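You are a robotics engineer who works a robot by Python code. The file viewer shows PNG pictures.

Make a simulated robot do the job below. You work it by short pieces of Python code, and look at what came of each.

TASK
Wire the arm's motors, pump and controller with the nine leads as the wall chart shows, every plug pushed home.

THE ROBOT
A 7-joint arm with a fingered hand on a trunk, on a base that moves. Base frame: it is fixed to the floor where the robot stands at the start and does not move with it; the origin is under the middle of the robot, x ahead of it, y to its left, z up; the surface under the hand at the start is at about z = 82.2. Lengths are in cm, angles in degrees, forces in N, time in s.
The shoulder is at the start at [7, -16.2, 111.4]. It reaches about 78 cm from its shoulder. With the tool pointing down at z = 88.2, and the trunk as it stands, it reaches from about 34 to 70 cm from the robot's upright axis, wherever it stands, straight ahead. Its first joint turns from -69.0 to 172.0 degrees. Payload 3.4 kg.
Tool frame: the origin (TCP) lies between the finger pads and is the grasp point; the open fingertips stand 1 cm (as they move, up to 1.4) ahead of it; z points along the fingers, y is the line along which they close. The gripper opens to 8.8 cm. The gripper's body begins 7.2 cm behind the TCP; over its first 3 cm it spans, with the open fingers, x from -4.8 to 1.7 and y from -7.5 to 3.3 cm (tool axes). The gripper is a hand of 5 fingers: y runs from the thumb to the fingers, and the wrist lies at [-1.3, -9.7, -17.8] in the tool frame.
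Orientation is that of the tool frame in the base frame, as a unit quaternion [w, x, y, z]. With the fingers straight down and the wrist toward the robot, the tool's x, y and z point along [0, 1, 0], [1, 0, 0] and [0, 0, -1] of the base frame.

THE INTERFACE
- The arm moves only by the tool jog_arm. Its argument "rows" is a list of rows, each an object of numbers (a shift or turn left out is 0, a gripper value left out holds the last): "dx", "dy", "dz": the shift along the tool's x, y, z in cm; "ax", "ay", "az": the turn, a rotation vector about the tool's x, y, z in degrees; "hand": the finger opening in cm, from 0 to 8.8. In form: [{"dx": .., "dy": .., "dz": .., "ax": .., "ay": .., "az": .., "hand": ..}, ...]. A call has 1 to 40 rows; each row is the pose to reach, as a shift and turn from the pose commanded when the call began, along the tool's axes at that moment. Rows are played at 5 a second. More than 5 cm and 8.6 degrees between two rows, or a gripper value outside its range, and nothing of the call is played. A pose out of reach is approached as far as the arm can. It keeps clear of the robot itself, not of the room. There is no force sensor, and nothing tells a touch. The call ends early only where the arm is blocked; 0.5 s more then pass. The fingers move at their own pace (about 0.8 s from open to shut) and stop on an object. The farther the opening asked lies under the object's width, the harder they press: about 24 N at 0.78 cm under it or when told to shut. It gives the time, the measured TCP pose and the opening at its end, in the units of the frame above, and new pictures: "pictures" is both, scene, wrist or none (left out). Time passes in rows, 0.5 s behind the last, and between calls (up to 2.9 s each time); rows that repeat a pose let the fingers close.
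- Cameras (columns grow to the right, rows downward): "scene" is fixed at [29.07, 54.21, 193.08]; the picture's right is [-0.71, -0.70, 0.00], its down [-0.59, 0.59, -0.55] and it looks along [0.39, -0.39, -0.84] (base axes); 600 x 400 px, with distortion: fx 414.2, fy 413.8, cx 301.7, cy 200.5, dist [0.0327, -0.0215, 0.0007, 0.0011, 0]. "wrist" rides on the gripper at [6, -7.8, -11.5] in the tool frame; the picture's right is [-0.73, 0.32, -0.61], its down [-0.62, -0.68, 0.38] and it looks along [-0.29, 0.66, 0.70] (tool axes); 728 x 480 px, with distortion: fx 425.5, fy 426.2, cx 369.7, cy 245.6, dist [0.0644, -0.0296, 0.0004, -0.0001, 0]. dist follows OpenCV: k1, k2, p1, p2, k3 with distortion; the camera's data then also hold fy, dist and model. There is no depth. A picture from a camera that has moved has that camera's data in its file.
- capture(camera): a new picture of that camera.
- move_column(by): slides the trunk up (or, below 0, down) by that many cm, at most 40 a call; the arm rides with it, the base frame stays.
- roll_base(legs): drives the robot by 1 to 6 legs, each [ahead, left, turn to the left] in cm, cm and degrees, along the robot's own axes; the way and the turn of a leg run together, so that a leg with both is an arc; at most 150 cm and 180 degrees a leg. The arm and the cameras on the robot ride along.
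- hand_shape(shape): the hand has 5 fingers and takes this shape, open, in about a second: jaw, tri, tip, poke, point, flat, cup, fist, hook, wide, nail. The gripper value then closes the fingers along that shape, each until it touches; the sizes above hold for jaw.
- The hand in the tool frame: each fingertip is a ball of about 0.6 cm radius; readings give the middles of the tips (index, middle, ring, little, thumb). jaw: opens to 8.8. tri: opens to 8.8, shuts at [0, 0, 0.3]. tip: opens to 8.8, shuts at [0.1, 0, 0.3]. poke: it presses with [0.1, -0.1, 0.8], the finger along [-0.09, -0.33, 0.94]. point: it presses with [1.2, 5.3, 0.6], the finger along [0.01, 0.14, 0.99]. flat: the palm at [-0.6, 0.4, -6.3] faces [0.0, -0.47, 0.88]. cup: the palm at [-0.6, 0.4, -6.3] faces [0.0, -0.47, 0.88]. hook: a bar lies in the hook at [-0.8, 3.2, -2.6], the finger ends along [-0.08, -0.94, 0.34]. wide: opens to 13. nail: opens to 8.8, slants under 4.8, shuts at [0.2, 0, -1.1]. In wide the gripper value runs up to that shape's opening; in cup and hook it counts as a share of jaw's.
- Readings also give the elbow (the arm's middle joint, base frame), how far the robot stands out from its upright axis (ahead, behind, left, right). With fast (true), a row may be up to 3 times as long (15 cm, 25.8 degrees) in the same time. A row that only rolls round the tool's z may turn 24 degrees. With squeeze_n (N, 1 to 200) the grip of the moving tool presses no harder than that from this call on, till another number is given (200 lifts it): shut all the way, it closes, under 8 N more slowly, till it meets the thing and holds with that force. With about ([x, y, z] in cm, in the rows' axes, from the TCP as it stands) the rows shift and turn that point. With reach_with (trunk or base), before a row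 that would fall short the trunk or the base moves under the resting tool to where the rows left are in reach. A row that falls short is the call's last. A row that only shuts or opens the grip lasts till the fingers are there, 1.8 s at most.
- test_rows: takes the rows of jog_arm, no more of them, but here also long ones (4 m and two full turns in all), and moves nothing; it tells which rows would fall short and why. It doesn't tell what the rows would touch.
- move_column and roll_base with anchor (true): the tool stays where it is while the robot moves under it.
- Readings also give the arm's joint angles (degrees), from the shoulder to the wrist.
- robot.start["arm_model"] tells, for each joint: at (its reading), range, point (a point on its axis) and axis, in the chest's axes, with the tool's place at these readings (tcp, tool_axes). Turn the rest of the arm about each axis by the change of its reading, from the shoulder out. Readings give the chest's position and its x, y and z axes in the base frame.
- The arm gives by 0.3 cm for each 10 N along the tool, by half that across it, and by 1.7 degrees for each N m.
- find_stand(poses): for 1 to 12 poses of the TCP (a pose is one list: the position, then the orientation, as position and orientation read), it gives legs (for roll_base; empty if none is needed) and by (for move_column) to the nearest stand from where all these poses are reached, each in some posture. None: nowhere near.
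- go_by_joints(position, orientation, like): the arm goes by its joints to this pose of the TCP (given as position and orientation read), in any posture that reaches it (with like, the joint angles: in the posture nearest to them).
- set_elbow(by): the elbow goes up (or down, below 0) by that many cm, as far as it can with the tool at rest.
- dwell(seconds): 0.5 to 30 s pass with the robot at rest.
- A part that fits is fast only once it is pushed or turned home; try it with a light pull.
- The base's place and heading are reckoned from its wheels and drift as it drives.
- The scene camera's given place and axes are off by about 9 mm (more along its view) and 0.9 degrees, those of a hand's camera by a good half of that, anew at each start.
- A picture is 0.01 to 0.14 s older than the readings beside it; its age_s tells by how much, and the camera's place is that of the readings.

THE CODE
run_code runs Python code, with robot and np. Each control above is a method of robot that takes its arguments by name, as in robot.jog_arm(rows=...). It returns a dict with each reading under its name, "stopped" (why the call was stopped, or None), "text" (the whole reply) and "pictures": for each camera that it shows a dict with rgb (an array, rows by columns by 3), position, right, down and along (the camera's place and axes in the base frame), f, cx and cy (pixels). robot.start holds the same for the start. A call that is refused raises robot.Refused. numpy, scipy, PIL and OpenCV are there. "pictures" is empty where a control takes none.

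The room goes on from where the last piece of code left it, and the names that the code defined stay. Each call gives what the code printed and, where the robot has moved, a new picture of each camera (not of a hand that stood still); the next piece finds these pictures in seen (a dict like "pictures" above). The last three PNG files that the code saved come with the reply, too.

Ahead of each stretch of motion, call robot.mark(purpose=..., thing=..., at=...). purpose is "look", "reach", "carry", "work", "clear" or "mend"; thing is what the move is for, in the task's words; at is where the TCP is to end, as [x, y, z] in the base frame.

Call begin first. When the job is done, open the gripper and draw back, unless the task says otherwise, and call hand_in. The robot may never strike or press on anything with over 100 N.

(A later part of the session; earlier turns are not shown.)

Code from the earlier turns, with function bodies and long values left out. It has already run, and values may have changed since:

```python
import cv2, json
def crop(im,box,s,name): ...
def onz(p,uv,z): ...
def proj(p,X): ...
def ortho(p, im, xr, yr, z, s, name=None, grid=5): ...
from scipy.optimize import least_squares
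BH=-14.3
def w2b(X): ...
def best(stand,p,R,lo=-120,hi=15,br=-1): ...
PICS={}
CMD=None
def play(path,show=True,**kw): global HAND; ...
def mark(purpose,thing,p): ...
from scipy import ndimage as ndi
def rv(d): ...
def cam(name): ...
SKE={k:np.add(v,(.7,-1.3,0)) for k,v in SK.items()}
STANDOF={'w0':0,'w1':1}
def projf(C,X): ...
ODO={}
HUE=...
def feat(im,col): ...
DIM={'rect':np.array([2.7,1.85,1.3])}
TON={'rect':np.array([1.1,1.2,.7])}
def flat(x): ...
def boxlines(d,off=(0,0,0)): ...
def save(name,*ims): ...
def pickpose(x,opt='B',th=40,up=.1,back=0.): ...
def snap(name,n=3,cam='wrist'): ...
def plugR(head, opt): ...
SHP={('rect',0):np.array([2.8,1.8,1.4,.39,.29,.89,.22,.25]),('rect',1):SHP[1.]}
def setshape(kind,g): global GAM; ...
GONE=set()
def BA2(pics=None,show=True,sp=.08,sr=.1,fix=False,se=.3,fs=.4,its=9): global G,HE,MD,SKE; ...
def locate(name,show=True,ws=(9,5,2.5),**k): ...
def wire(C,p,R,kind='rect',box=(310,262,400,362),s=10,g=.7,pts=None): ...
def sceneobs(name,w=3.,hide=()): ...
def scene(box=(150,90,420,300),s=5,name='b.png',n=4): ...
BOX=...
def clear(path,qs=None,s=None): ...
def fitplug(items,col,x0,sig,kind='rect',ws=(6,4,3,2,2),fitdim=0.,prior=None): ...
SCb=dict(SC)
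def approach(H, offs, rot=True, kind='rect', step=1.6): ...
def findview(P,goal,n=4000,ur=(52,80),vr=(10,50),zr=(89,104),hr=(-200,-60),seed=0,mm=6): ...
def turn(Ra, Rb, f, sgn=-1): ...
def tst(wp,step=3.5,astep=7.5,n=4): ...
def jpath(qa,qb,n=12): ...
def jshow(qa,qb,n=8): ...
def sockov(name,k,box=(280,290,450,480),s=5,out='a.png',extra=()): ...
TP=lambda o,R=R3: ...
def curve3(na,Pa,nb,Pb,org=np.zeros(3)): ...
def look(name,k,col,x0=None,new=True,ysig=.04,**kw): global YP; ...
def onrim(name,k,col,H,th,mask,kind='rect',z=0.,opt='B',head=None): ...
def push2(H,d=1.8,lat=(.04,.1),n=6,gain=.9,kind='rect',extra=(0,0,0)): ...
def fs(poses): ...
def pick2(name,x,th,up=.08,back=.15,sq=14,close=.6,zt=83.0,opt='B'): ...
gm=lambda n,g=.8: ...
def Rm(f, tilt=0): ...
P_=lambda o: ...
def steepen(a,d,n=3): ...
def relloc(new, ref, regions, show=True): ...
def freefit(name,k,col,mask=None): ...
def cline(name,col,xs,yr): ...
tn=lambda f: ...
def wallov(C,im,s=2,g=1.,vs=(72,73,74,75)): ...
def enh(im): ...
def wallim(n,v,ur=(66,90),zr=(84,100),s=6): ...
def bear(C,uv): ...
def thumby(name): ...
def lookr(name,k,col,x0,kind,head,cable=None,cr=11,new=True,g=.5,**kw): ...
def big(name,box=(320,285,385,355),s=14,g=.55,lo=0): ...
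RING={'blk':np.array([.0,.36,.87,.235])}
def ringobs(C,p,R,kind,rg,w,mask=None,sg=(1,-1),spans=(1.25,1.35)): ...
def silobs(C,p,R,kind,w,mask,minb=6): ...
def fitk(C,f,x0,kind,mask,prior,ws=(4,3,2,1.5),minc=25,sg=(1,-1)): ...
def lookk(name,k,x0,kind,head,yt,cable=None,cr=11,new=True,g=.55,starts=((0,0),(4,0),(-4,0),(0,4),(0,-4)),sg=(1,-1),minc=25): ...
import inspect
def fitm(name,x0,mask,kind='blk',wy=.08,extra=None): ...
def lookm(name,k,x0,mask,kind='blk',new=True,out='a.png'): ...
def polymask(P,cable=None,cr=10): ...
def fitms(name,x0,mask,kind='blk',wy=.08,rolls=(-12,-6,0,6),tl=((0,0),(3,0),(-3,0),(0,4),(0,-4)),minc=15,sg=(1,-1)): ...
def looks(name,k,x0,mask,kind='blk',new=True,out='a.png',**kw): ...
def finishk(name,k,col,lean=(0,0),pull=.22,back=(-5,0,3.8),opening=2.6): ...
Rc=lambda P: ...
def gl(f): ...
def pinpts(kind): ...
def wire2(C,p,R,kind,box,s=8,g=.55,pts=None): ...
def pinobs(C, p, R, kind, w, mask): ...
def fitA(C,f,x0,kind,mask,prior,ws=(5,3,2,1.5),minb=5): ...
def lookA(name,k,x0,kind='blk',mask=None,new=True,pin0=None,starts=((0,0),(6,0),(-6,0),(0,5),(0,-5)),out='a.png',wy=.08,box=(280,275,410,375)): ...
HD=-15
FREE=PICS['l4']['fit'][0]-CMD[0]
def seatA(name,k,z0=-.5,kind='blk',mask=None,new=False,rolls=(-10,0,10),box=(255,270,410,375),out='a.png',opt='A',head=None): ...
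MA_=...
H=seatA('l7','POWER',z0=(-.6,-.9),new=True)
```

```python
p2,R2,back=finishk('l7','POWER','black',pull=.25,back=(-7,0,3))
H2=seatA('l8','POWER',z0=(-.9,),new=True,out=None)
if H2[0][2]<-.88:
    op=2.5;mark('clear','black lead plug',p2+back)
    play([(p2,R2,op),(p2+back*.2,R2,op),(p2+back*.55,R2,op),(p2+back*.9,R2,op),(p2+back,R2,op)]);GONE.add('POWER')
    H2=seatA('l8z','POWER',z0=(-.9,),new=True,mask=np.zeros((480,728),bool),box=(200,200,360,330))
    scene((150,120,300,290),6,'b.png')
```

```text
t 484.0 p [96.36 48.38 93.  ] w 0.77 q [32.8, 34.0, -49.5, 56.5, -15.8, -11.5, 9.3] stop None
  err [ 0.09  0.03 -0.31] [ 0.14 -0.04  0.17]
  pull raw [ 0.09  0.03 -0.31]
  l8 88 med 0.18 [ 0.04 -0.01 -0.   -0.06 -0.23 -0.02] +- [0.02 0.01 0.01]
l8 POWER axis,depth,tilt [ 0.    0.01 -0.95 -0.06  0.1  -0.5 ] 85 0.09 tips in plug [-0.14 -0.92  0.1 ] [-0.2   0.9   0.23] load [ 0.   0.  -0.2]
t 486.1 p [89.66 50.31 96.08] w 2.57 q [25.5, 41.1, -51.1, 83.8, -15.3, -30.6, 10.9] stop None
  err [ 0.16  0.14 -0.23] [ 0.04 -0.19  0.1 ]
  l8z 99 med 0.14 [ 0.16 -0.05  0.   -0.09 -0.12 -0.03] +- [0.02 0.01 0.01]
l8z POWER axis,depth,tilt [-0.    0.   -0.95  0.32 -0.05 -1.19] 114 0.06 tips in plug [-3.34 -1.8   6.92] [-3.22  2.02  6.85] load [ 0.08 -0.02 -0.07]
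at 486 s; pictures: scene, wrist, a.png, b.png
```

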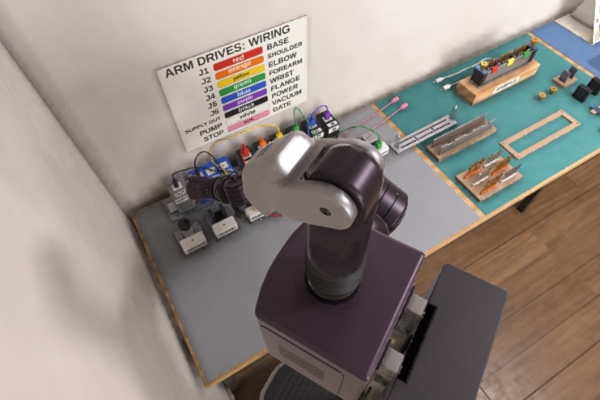

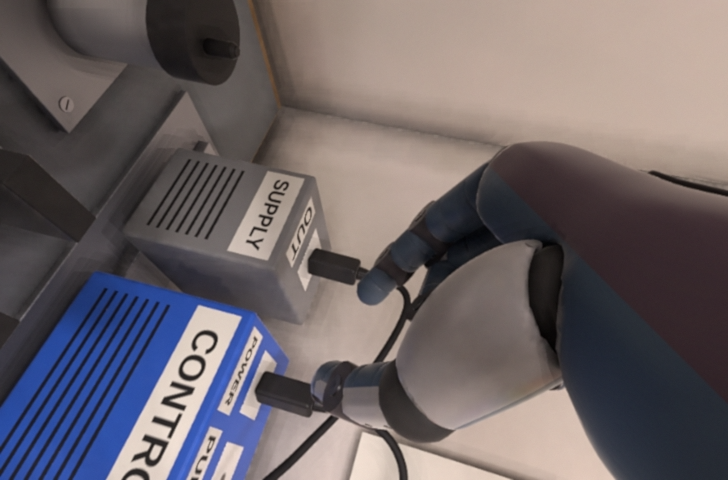

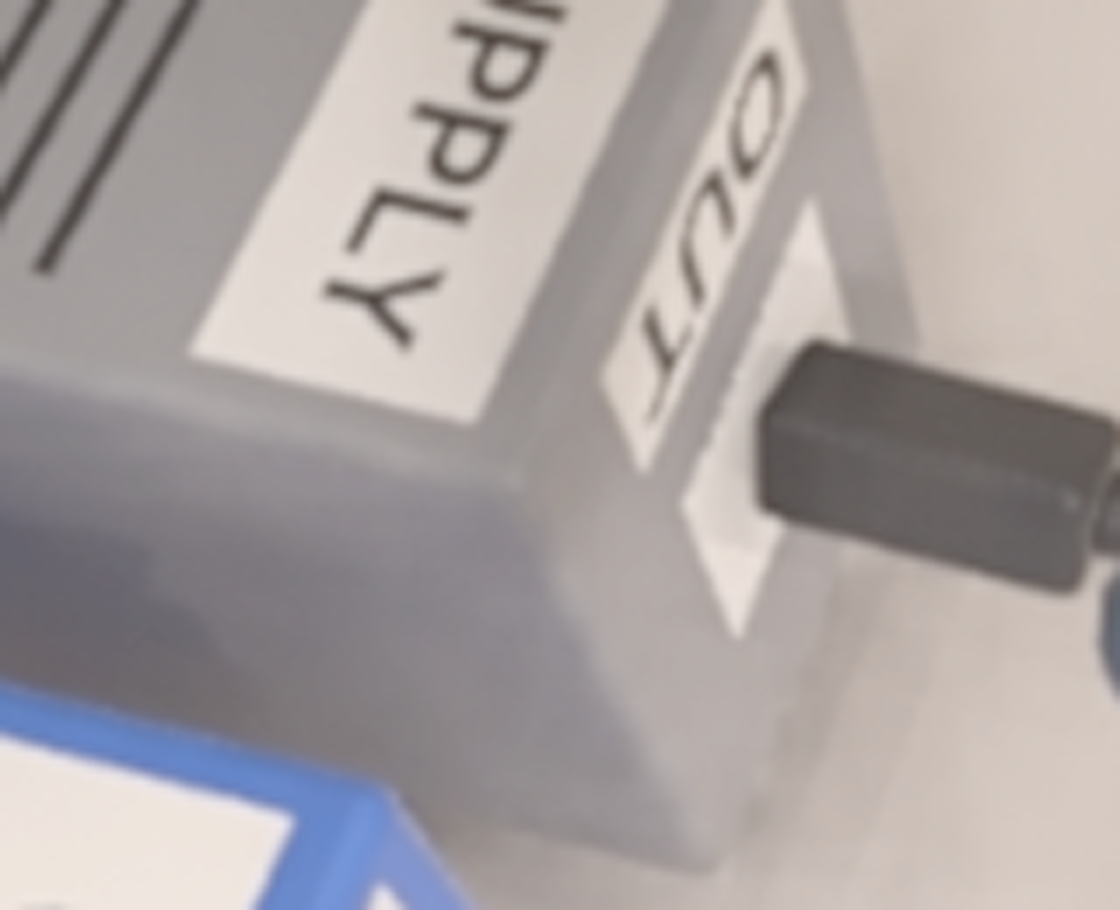

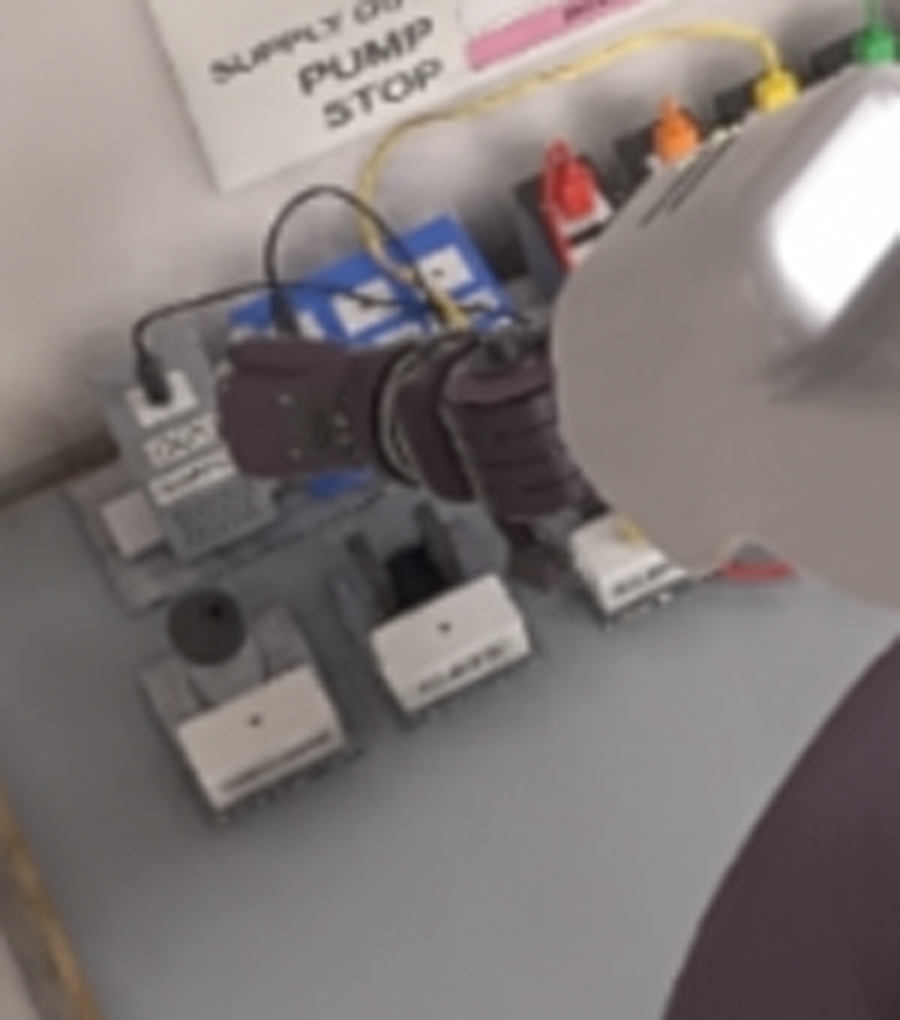

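```python
im=scene((310,40,560,210),5,'b.png',n=10)
ortho(SCb,((im/255)**.7*255),(60,108),(-95,10),82.8,14,'a.png')
for n in ['e3','e4','e8z','f3','y9','y16z','f1','d14z']:
    C=cam(n);print(n,projf(C,np.array([[96.7,-28,82.8],[92.3,-28.6,82.8],[96.3,-48.5,82.8],[91.8,-48.4,82.8]])).round().tolist(),C['position'])
```

```text
e3 [[241.0, 177.0], [282.0, 176.0], [323.0, 86.0], [355.0, 86.0]] [ 69.68   0.76 103.97]
e4 [[296.0, 193.0], [339.0, 188.0], [374.0, 110.0], [407.0, 106.0]] [73.17  1.39 99.24]
e8z [[229.0, 187.0], [271.0, 185.0], [311.0, 100.0], [343.0, 100.0]] [ 69.98   1.53 103.44]
f3 [[443.0, 124.0], [479.0, 121.0], [471.0, 60.0], [501.0, 58.0]] [ 85.12  22.25 109.34]
y9 [[451.0, 100.0], [485.0, 98.0], [477.0, 43.0], [505.0, 42.0]] [ 85.77  27.89 109.76]
y16z [[441.0, 98.0], [474.0, 97.0], [466.0, 43.0], [494.0, 43.0]] [ 86.48  28.07 109.35]
f1 [[565.0, 506.0], [559.0, 540.0], [615.0, 668.0], [610.0, 707.0]] [ 50.29  11.42 102.57]
d14z [[452.0, 48.0], [482.0, 47.0], [473.0, 3.0], [498.0, 3.0]] [ 87.35  40.08 109.25]
at 486 s; pictures: b.png, a.png
```

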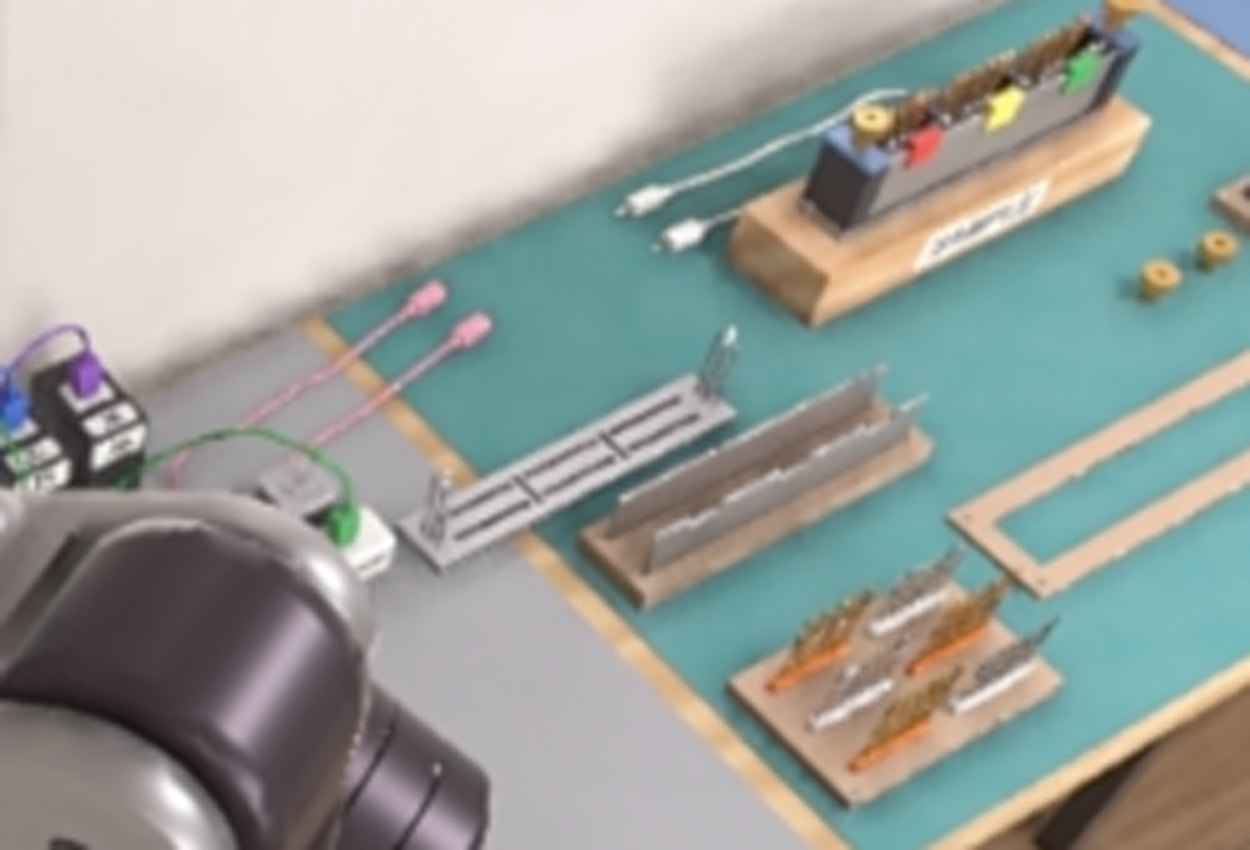

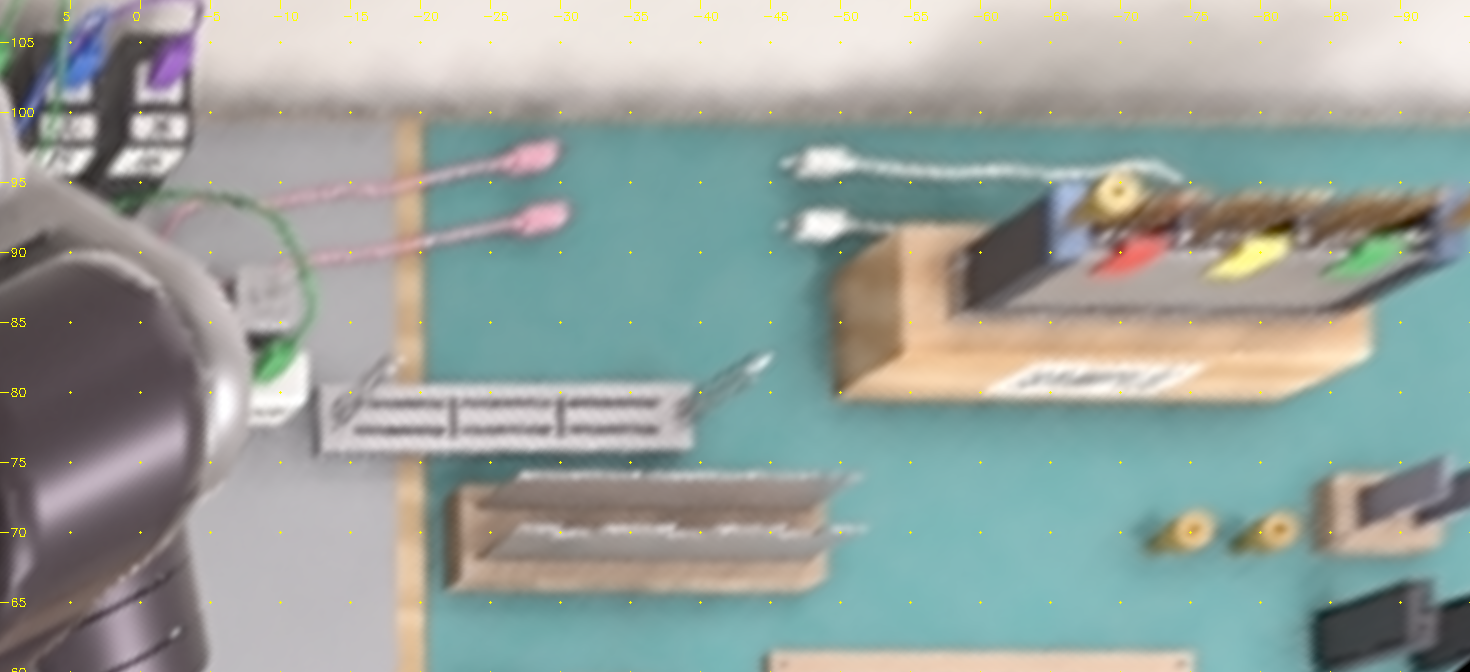

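```python
save('a.png',big('e4',(260,70,450,330),s=5,g=.8));save('b.png',PICS['e8z']['rgb']);save('c.png',big('f3',(380,20,560,280),s=5,g=.8))
```

```text
at 486 s; pictures: a.png, b.png, c.png
```

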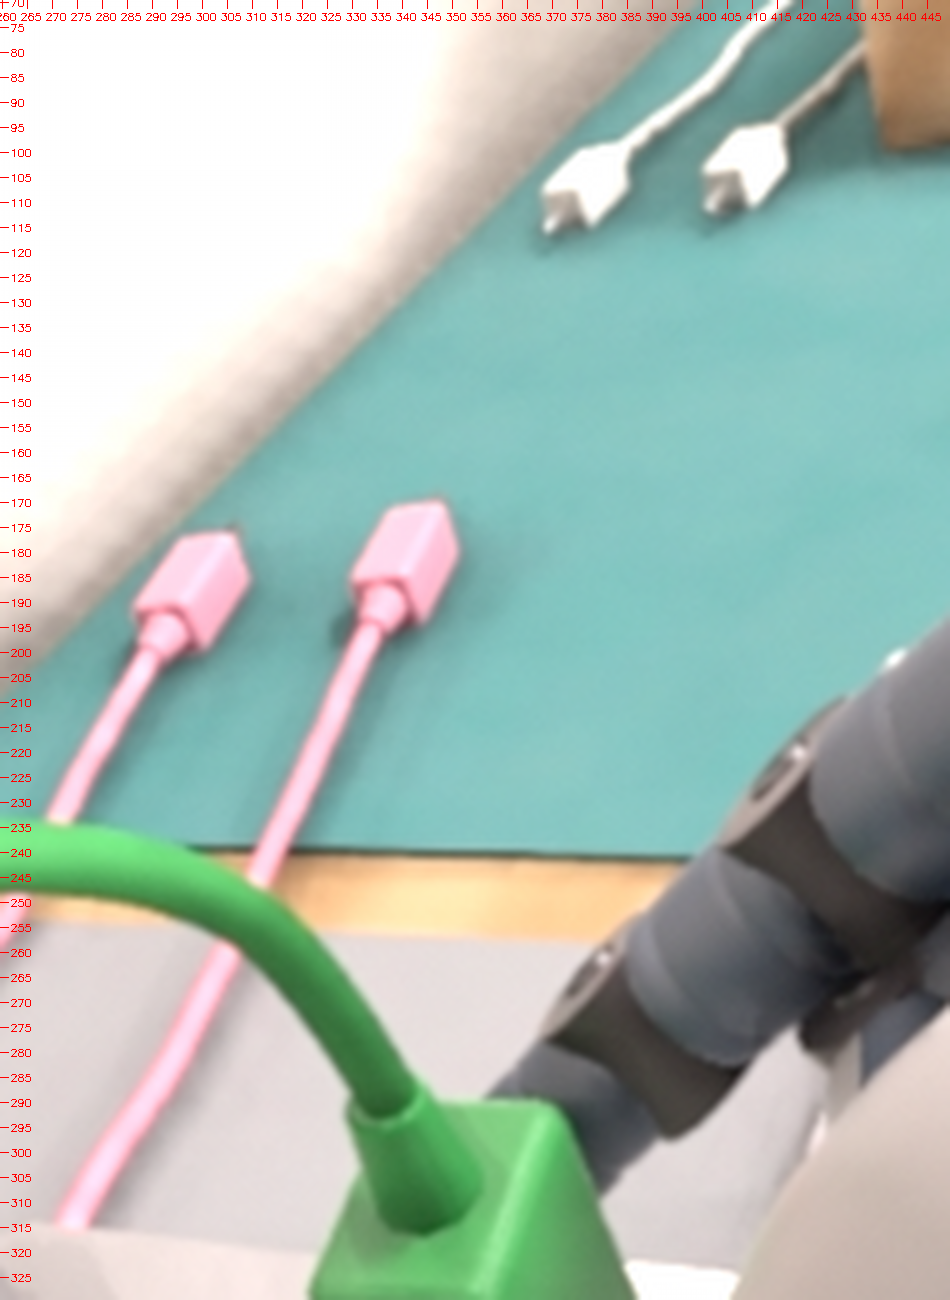

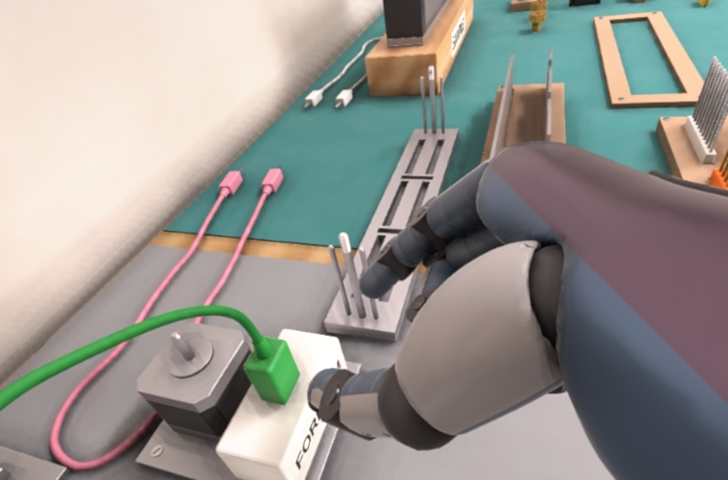

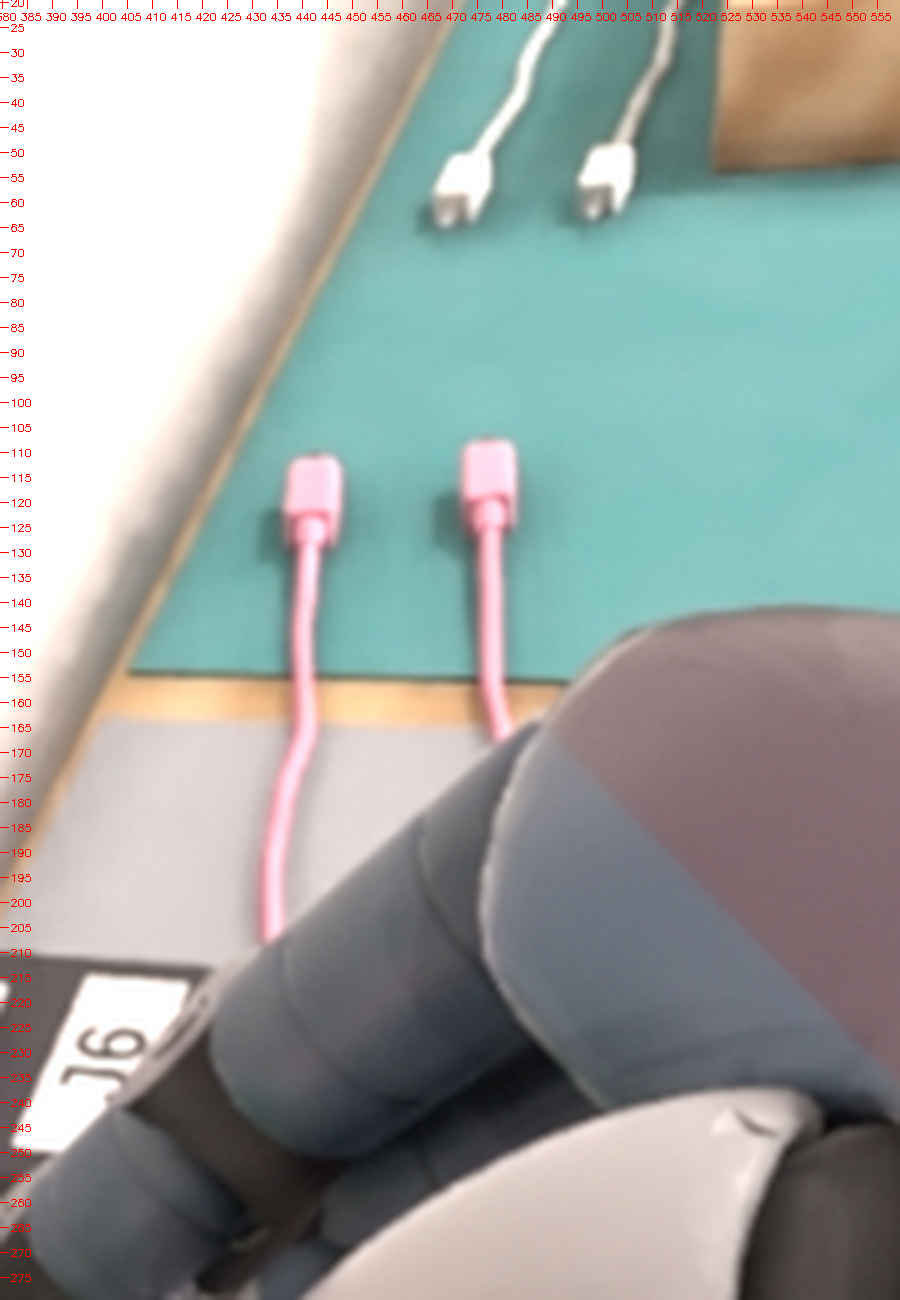

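```python
seenb=[]
for n,P in PICS.items():
    b=tuple(np.round(P.get('base',(0,0,0)),0))
    if not seenb or np.abs(np.array(b)-seenb[-1][1]).max()>2: seenb.append((n,np.array(b)));print(n,STANDOF.get(n),b,w2b(np.array([b[0],b[1],0])),b[2]-BH)
print(ODO);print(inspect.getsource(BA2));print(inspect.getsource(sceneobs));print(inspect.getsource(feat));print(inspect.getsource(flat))
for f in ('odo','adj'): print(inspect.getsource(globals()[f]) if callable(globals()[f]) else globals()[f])
```

```text
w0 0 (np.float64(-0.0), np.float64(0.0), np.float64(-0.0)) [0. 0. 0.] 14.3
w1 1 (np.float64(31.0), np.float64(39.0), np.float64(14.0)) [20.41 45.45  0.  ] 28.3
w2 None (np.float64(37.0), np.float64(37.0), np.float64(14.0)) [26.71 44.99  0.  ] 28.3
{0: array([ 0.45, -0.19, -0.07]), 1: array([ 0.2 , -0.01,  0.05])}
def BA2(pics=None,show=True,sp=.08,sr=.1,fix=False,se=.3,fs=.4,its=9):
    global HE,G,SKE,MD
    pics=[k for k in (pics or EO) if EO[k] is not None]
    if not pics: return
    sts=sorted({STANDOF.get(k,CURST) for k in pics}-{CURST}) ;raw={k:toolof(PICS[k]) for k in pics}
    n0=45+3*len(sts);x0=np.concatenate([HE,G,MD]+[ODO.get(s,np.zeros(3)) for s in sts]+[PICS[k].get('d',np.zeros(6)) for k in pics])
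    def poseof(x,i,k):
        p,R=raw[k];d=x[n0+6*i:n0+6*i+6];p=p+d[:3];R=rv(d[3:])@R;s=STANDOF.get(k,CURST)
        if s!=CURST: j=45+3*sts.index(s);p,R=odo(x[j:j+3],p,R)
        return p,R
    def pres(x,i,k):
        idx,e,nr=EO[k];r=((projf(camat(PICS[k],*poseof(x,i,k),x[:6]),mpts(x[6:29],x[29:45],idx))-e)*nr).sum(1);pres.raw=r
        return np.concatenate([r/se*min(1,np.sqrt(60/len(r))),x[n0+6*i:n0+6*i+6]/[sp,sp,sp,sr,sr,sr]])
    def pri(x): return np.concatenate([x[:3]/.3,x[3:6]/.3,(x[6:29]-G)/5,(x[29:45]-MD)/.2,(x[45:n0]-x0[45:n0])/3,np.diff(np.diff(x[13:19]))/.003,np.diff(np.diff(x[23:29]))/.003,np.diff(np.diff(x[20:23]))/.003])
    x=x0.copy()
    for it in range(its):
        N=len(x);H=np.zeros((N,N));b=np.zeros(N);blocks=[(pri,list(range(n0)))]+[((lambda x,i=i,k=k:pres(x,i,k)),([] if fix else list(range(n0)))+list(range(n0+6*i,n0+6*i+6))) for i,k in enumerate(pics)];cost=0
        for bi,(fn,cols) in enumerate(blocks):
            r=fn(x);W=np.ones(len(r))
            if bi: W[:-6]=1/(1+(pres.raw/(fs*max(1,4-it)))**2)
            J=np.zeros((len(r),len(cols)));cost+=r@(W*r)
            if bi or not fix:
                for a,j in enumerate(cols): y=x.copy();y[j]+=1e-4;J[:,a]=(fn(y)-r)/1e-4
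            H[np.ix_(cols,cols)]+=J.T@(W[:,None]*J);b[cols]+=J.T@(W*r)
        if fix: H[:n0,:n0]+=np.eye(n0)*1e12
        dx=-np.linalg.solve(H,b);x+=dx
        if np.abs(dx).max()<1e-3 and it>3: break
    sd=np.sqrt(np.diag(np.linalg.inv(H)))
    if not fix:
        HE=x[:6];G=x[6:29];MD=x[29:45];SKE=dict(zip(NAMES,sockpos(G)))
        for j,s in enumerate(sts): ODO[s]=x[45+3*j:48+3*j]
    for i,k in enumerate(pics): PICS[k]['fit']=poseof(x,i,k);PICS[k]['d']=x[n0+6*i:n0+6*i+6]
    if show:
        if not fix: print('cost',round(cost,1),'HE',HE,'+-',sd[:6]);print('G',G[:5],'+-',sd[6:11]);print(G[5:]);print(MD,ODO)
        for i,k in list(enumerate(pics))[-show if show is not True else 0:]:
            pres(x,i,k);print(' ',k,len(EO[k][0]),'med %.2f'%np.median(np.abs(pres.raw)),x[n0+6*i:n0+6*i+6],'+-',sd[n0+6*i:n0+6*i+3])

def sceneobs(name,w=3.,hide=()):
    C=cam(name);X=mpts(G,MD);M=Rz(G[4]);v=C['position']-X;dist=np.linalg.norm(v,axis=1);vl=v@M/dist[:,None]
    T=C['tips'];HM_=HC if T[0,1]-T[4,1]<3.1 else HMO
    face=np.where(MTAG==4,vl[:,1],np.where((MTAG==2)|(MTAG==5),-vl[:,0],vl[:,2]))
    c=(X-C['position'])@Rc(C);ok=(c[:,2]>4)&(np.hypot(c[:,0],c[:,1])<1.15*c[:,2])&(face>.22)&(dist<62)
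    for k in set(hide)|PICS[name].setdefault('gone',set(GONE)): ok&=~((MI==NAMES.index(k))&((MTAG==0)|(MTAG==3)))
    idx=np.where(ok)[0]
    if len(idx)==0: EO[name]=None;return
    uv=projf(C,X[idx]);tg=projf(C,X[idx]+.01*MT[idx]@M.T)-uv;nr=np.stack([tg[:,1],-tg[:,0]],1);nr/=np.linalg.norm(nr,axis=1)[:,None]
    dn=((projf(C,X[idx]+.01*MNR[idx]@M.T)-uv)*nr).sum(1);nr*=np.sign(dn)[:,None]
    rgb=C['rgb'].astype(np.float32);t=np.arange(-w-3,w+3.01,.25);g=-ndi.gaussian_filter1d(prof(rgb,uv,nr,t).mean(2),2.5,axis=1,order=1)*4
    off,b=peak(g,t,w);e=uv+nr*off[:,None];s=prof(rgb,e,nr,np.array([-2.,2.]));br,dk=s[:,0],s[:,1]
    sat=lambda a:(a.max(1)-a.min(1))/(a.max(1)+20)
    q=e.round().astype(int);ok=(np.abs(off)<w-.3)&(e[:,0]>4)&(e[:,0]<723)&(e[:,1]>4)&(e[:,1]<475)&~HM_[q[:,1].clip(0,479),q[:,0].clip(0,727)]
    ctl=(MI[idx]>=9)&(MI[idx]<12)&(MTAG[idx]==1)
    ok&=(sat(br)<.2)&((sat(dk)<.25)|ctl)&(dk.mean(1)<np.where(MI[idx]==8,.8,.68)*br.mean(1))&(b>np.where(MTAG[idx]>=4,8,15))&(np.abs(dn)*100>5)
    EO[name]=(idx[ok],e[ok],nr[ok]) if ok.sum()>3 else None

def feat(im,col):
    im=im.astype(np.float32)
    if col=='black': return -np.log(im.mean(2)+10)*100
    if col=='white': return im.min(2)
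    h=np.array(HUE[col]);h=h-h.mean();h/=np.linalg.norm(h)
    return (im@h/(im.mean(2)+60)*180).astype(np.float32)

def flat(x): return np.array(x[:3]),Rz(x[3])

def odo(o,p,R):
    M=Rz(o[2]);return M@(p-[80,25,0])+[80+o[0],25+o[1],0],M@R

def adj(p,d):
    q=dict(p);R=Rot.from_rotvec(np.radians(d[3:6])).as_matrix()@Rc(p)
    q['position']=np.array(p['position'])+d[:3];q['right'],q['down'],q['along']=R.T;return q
at 486 s; pictures: none, as the robot has not moved
```

```python
print(HUE.keys())
SHP[('pin',0)]=np.array([2.6,1.2,1.2,.36,.26,.87,.21,.2]);TON['pin']=np.array([1.2,.36,.36]);setshape('pin',0)
VW=['e3','e4','e8z','f3','y9','y16z'];PL={}
for nm,col,x0 in (('pk1','pink',[92.3,-28.6,82.9,-80]),('pk2','pink',[96.7,-28,82.9,-80]),('wh1','white',[91.8,-48.4,82.9,90]),('wh2','white',[96.3,-48.5,82.9,90])):
    x0=np.array(x0,float)
    # start from the colour blobs
    rays=[]
    for n in VW:
        C=cam(n);uv=projf(C,x0[None,:3])[0];F=ndi.gaussian_filter(feat(C['rgb'],col),3.);a,b=np.round(uv).astype(int);sub=F[b-16:b+17,a-14:a+15];j=np.unravel_index(sub.argmax(),sub.shape);rays.append((C,np.array([a-14+j[1],b-16+j[0]],float)))
    so=least_squares(lambda X:np.concatenate([projf(C,X[None])[0]-u for C,u in rays]+[[(X[2]-82.9)*10]]),x0[:3],loss='soft_l1');x0[:3]=so.x
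    x,sh,qq,pts,sd=fitplug([(cam(n),flat,None) for n in VW],col,x0,[1,1,.3,15],'pin',ws=(4,3,2,2),fitdim=.15);PL[nm]=x;print(nm,so.x,x,sh,qq)
C=cam('e4');save('a.png',np.hstack([wire2(C,*flat(PL['pk1']),'pin',(275,155,365,215),s=9,g=.9),wire2(C,*flat(PL['wh1']),'pin',(355,80,445,140),s=9,g=.9)]))
```

```text
dict_keys(['purple', 'blue', 'orange', 'green', 'yellow', 'red', 'pink'])
pk1 [ 92.46 -28.71  82.84] [ 92.55 -29.46  82.84 -81.6 ] [2.69 1.15 1.24 0.31 0.32 0.87 0.21 0.23] (821, 0.141)
pk2 [ 96.79 -28.07  82.88] [ 96.92 -28.8   82.83 -81.23] [2.76 1.2  1.21 0.34 0.29 0.87 0.21 0.25] (828, 0.117)
wh1 [ 91.81 -49.61  82.95] [ 91.88 -49.23  82.81  86.78] [2.66 1.33 1.02 0.54 0.31 0.88 0.21 0.21] (563, 0.313)
wh2 [ 96.24 -49.77  83.01] [ 96.25 -49.4   82.85  86.72] [2.65 1.31 0.94 0.52 0.3  0.88 0.21 0.11] (590, 0.276)
at 486 s; pictures: a.png
```

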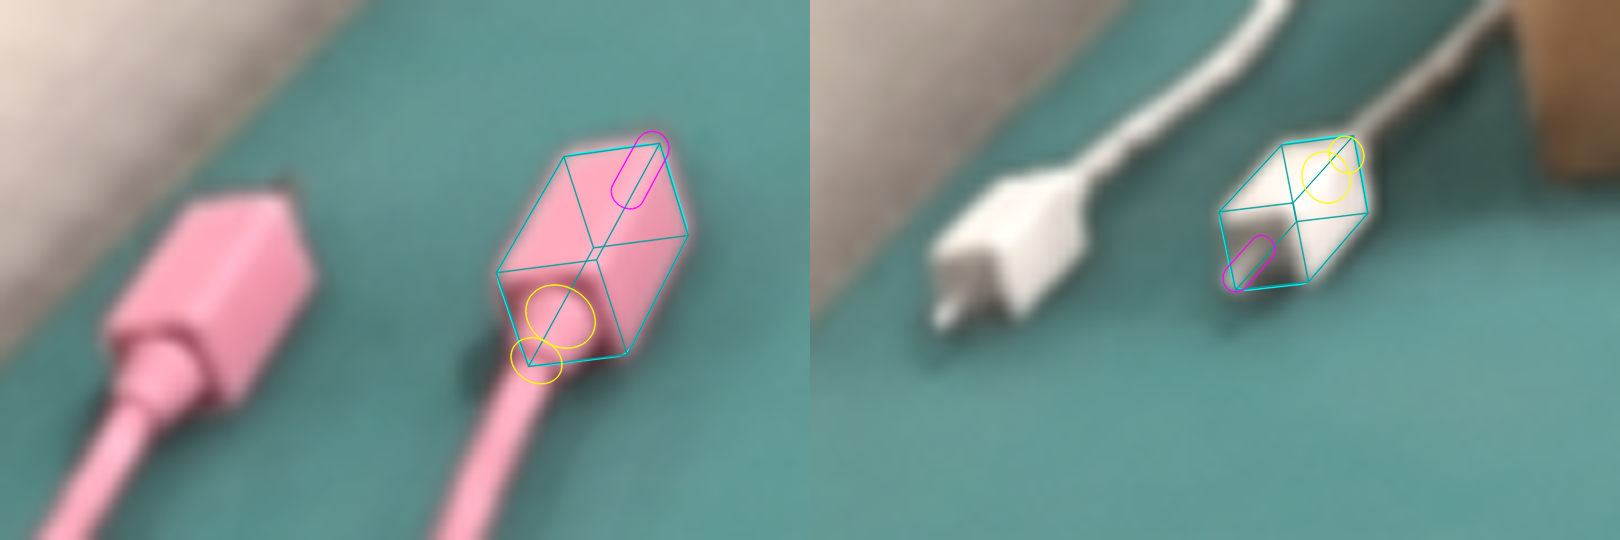

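```python
SHP[('pin',0)]=SHP[('blk',0)].copy();TON['pin']=np.array([1.4,.36,.36]);RING['pin']=RING['blk'].copy();setshape('pin',0)
def boxov(im,pf,box,s,keys,off=(0,0,0)):
    o=cv2.resize(im[box[1]:box[3],box[0]:box[2]].astype(np.uint8),None,fx=s,fy=s,interpolation=cv2.INTER_CUBIC)
    for k in keys:
        a,b=map(np.array,BOX[k]);a=a.copy().astype(float);a[2]=max(a[2],82.3)
        for e0,e1 in boxlines(b-a):
            uv=pf(np.linspace(np.array(e0),np.array(e1),8)+(a+b)/2+off);cv2.polylines(o,[((uv-box[:2]+.5)*s).round().astype(np.int32)],False,(255,0,0),1)
    return o
save('a.png',boxov(im,lambda X:proj(SCb,X),(360,30,560,210),6,['rail','comb','tray','sample','sample2'],off=(-.1,.7,0)))
C=cam('e8z');save('b.png',boxov(C['rgb'],lambda X:projf(C,X),(250,0,728,360),2,['rail','comb','sample','sample2']))
```

```text
at 486 s; pictures: a.png, b.png
```

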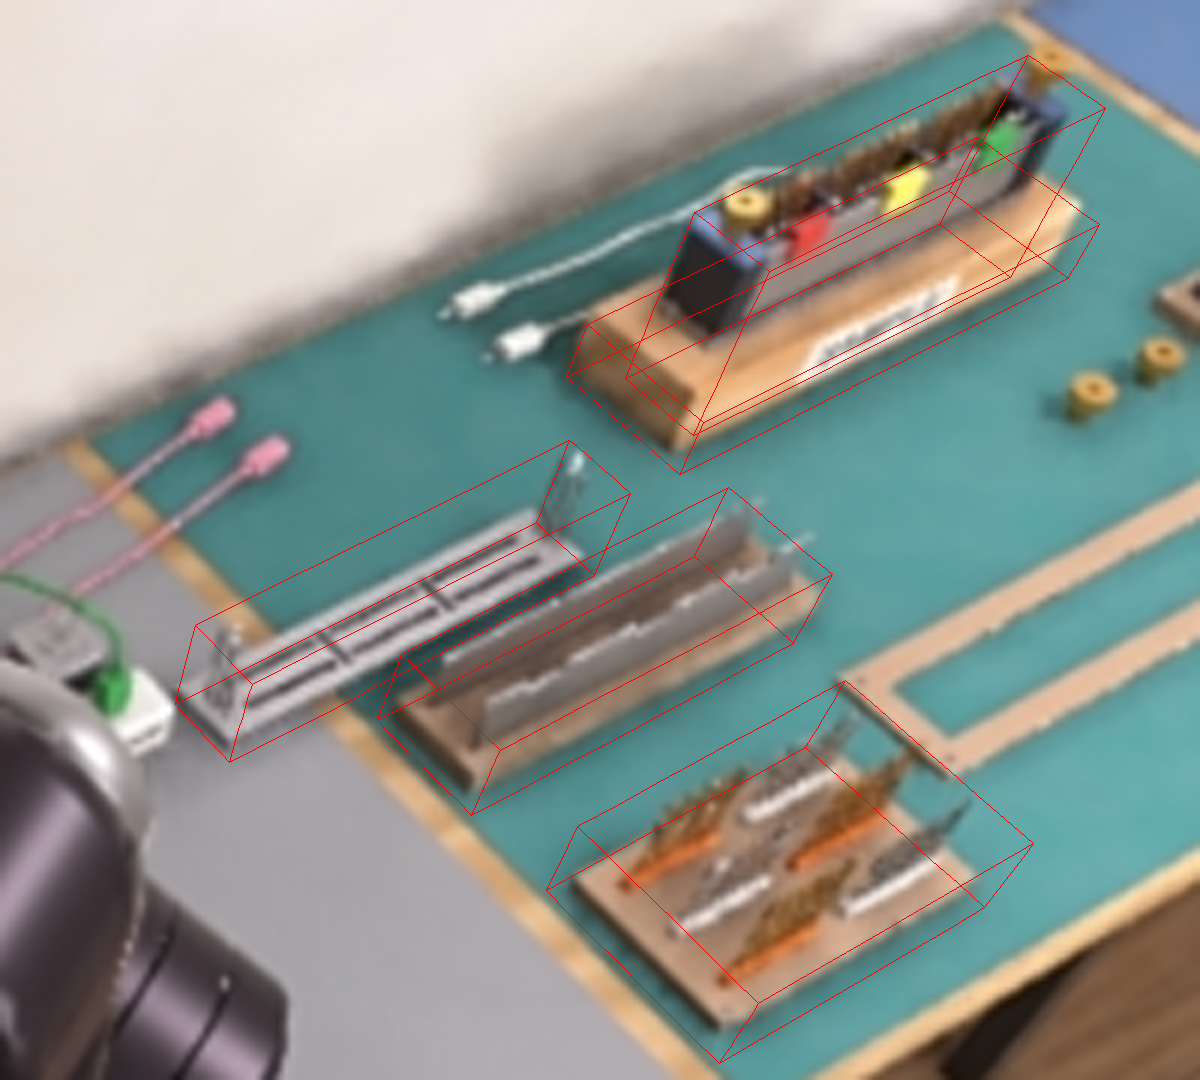

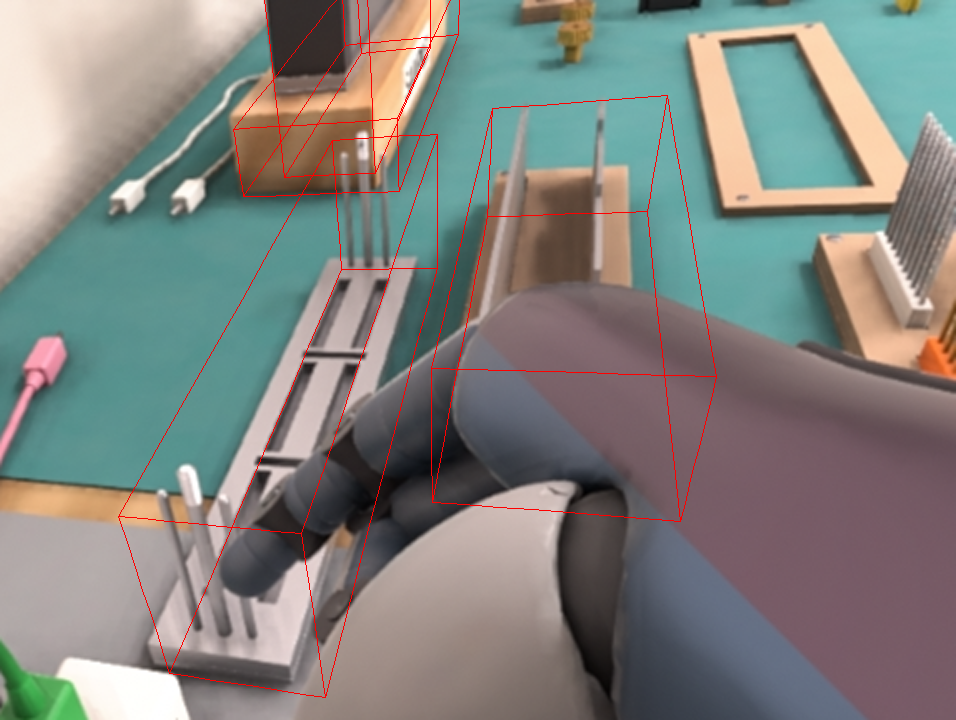

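```python
C=cam('e8z')
b1,b2=onz(C,(372.5,96.5),82.3),onz(C,(437.5,94),82.3);print(b1,b2)
for b,uv in((b1,(367.5,61)),(b2,(436,55))):
    zs=np.arange(82,92,.05);e=np.linalg.norm(projf(C,np.array([[b[0],b[1],z] for z in zs]))-uv,axis=1);print('top',zs[e.argmin()],e.min())
zt=87.3
print('dark end',onz(C,(386.5,39),zt+.7),onz(C,(423,36),zt+.7))
S_=lambda x,y:(360+x/6-.5,30+y/6-.5)
for nm,uv,zz in(('wood bottom front',S_(680,448),[82.3]),('wood top front',S_(692,395),[86.5,87.3,88]),('wood top back',S_(585,320),[86.5,87.3,88]),('dark bottom front',S_(712,338),[87.3,88]),('dark bottom back',S_(665,297),[87.3,88]),('top front',S_(752,268),[93,94,95,96]),('top back',S_(697,222),[93,94,95,96]),('knob',S_(746,202),[95,96,97,98,99])):
    print(nm,[(onz(SCb,uv,z)+[.1,-.7,0]).round(1).tolist() for z in zz])
```

```text
[ 88.41 -50.36  82.3 ] [ 79.95 -50.39  82.3 ]
top 86.69999999999973 0.17388019110437827
top 86.84999999999972 0.20816061373175848
dark end [ 86.76 -53.99  88.  ] [ 82.12 -54.01  88.  ]
wood bottom front [[80.1, -51.6, 82.3]]
wood top front [[80.6, -51.1, 86.5], [80.1, -50.2, 87.3], [79.6, -49.5, 88.0]]
wood top back [[88.8, -50.2, 86.5], [88.3, -49.4, 87.3], [87.8, -48.6, 88.0]]
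dark bottom front [[83.1, -54.7, 87.3], [82.6, -53.9, 88.0]]
dark bottom back [[87.3, -54.8, 87.3], [86.8, -54.1, 88.0]]
top front [[82.5, -54.6, 93.0], [81.9, -53.5, 94.0], [81.2, -52.3, 95.0], [80.5, -51.2, 96.0]]
top back [[87.2, -54.8, 93.0], [86.5, -53.6, 94.0], [85.8, -52.5, 95.0], [85.0, -51.4, 96.0]]
knob [[85.5, -56.1, 95.0], [84.8, -54.9, 96.0], [84.1, -53.7, 97.0], [83.4, -52.6, 98.0], [82.7, -51.4, 99.0]]
at 486 s; pictures: none, as the robot has not moved
```

```python
BOX['sample']=((80,-83,80),(88.5,-50.3,86.9));BOX['sample2']=((82,-80,80),(87,-53.9,93.8));BOX['knob']=((83,-56.5,80),(85.8,-53.6,96.5));BOX['rail']=((75.5,-40,80),(81,-13,89.6))
crop(((im/255)**.55*255).astype(np.uint8),(440,150,600,330),6,'a.png')
ortho(SCb,((im/255)**.55*255),(-10,75),(-70,40),0,9,'b.png')
xw=np.array([91.9,-49.2,82.87,87]);xk=np.array([92.55,-29.45,82.87,-81.5])
def cl1(p,R): clear([(p,R,0)])
for th in (-15,-8,0,10): print(th,end=' ');cl1(*pickpose(xw,'A',th,.1,.2))
for th in (30,40): print('pink',th,end=' ');cl1(*pickpose(xk,'B',th,.1,.3))
pw,Rw_=pickpose(xw,'A',-8,.1,.2);pk,Rk=pickpose(xk,'B',40,.1,.3)
for hd in (28.2,10):
  for v in (-35,-25,-15,-5,5,15):
    print(hd,v,[(z,round(float(best((24,v,hd,z),pw,Rw_,lo=-120,hi=30)[0])),round(float(best((24,v,hd,z),pk,Rk,lo=-120,hi=30)[0]))) for z in (112,118,124,130,136)])
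```

```text
-15 clear: {'table': (2.1, 'thb2', 0), 'rail': (2.7, 'cam', 0), 'sample': (1.0, 'thb2', 0), 'sample2': (2.7, 'heel', 0)}
-8 clear: {'table': (2.1, 'thb2', 0), 'sample': (0.5, 'thb', 0), 'sample2': (1.5, 'heel', 0), 'knob': (1.3, 'cuff', 0)}
0 clear: {'table': (2.1, 'thb2', 0), 'sample': (-0.0, 'thb', 0), 'sample2': (0.4, 'heel', 0), 'knob': (-0.6, 'cuff', 0)}
10 clear: {'table': (2.1, 'thb2', 0), 'sample': (-0.5, 'thb', 0), 'sample2': (-1.3, 'cuff', 0), 'knob': (-2.9, 'cuff', 0)}
pink 30 clear: {'table': (1.8, 'thb2', 0), 'rail': (-0.4, 'cam', 0)}
pink 40 clear: {'table': (1.6, 'thb2', 0), 'rail': (-0.9, 'cam', 0)}
28.2 -35 [(112, 28, 6), (118, 33, 15), (124, 40, 18), (130, 47, -99), (136, 26, -99)]
28.2 -25 [(112, 34, 7), (118, 42, 11), (124, 50, 24), (130, 45, 27), (136, -99, -99)]
28.2 -15 [(112, 42, 12), (118, 53, 16), (124, 44, 29), (130, -99, 35), (136, -99, -99)]
28.2 -5 [(112, 35, 20), (118, -99, 25), (124, -99, 35), (130, -99, 43), (136, -99, -99)]
28.2 5 [(112, -99, 31), (118, -99, 38), (124, -99, 43), (130, -99, 32), (136, -99, -99)]
28.2 15 [(112, -99, 48), (118, -99, 49), (124, -99, 28), (130, -99, -99), (136, -99, -99)]
10 -35 [(112, 30, -99), (118, 35, -99), (124, 40, -99), (130, 27, -99), (136, -99, -99)]
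10 -25 [(112, 34, 13), (118, 40, 19), (124, 46, -99), (130, 15, -99), (136, -99, -99)]
10 -15 [(112, 42, 16), (118, 45, 21), (124, 25, 27), (130, -99, -99), (136, -99, -99)]
10 -5 [(112, 13, 23), (118, -99, 26), (124, -99, 34), (130, -99, -99), (136, -99, -99)]
10 5 [(112, -99, 31), (118, -99, 37), (124, -99, 38), (130, -99, -99), (136, -99, -99)]
10 15 [(112, -99, 44), (118, -99, 36), (124, -99, -99), (130, -99, -99), (136, -99, -99)]
at 486 s; pictures: a.png, b.png
```

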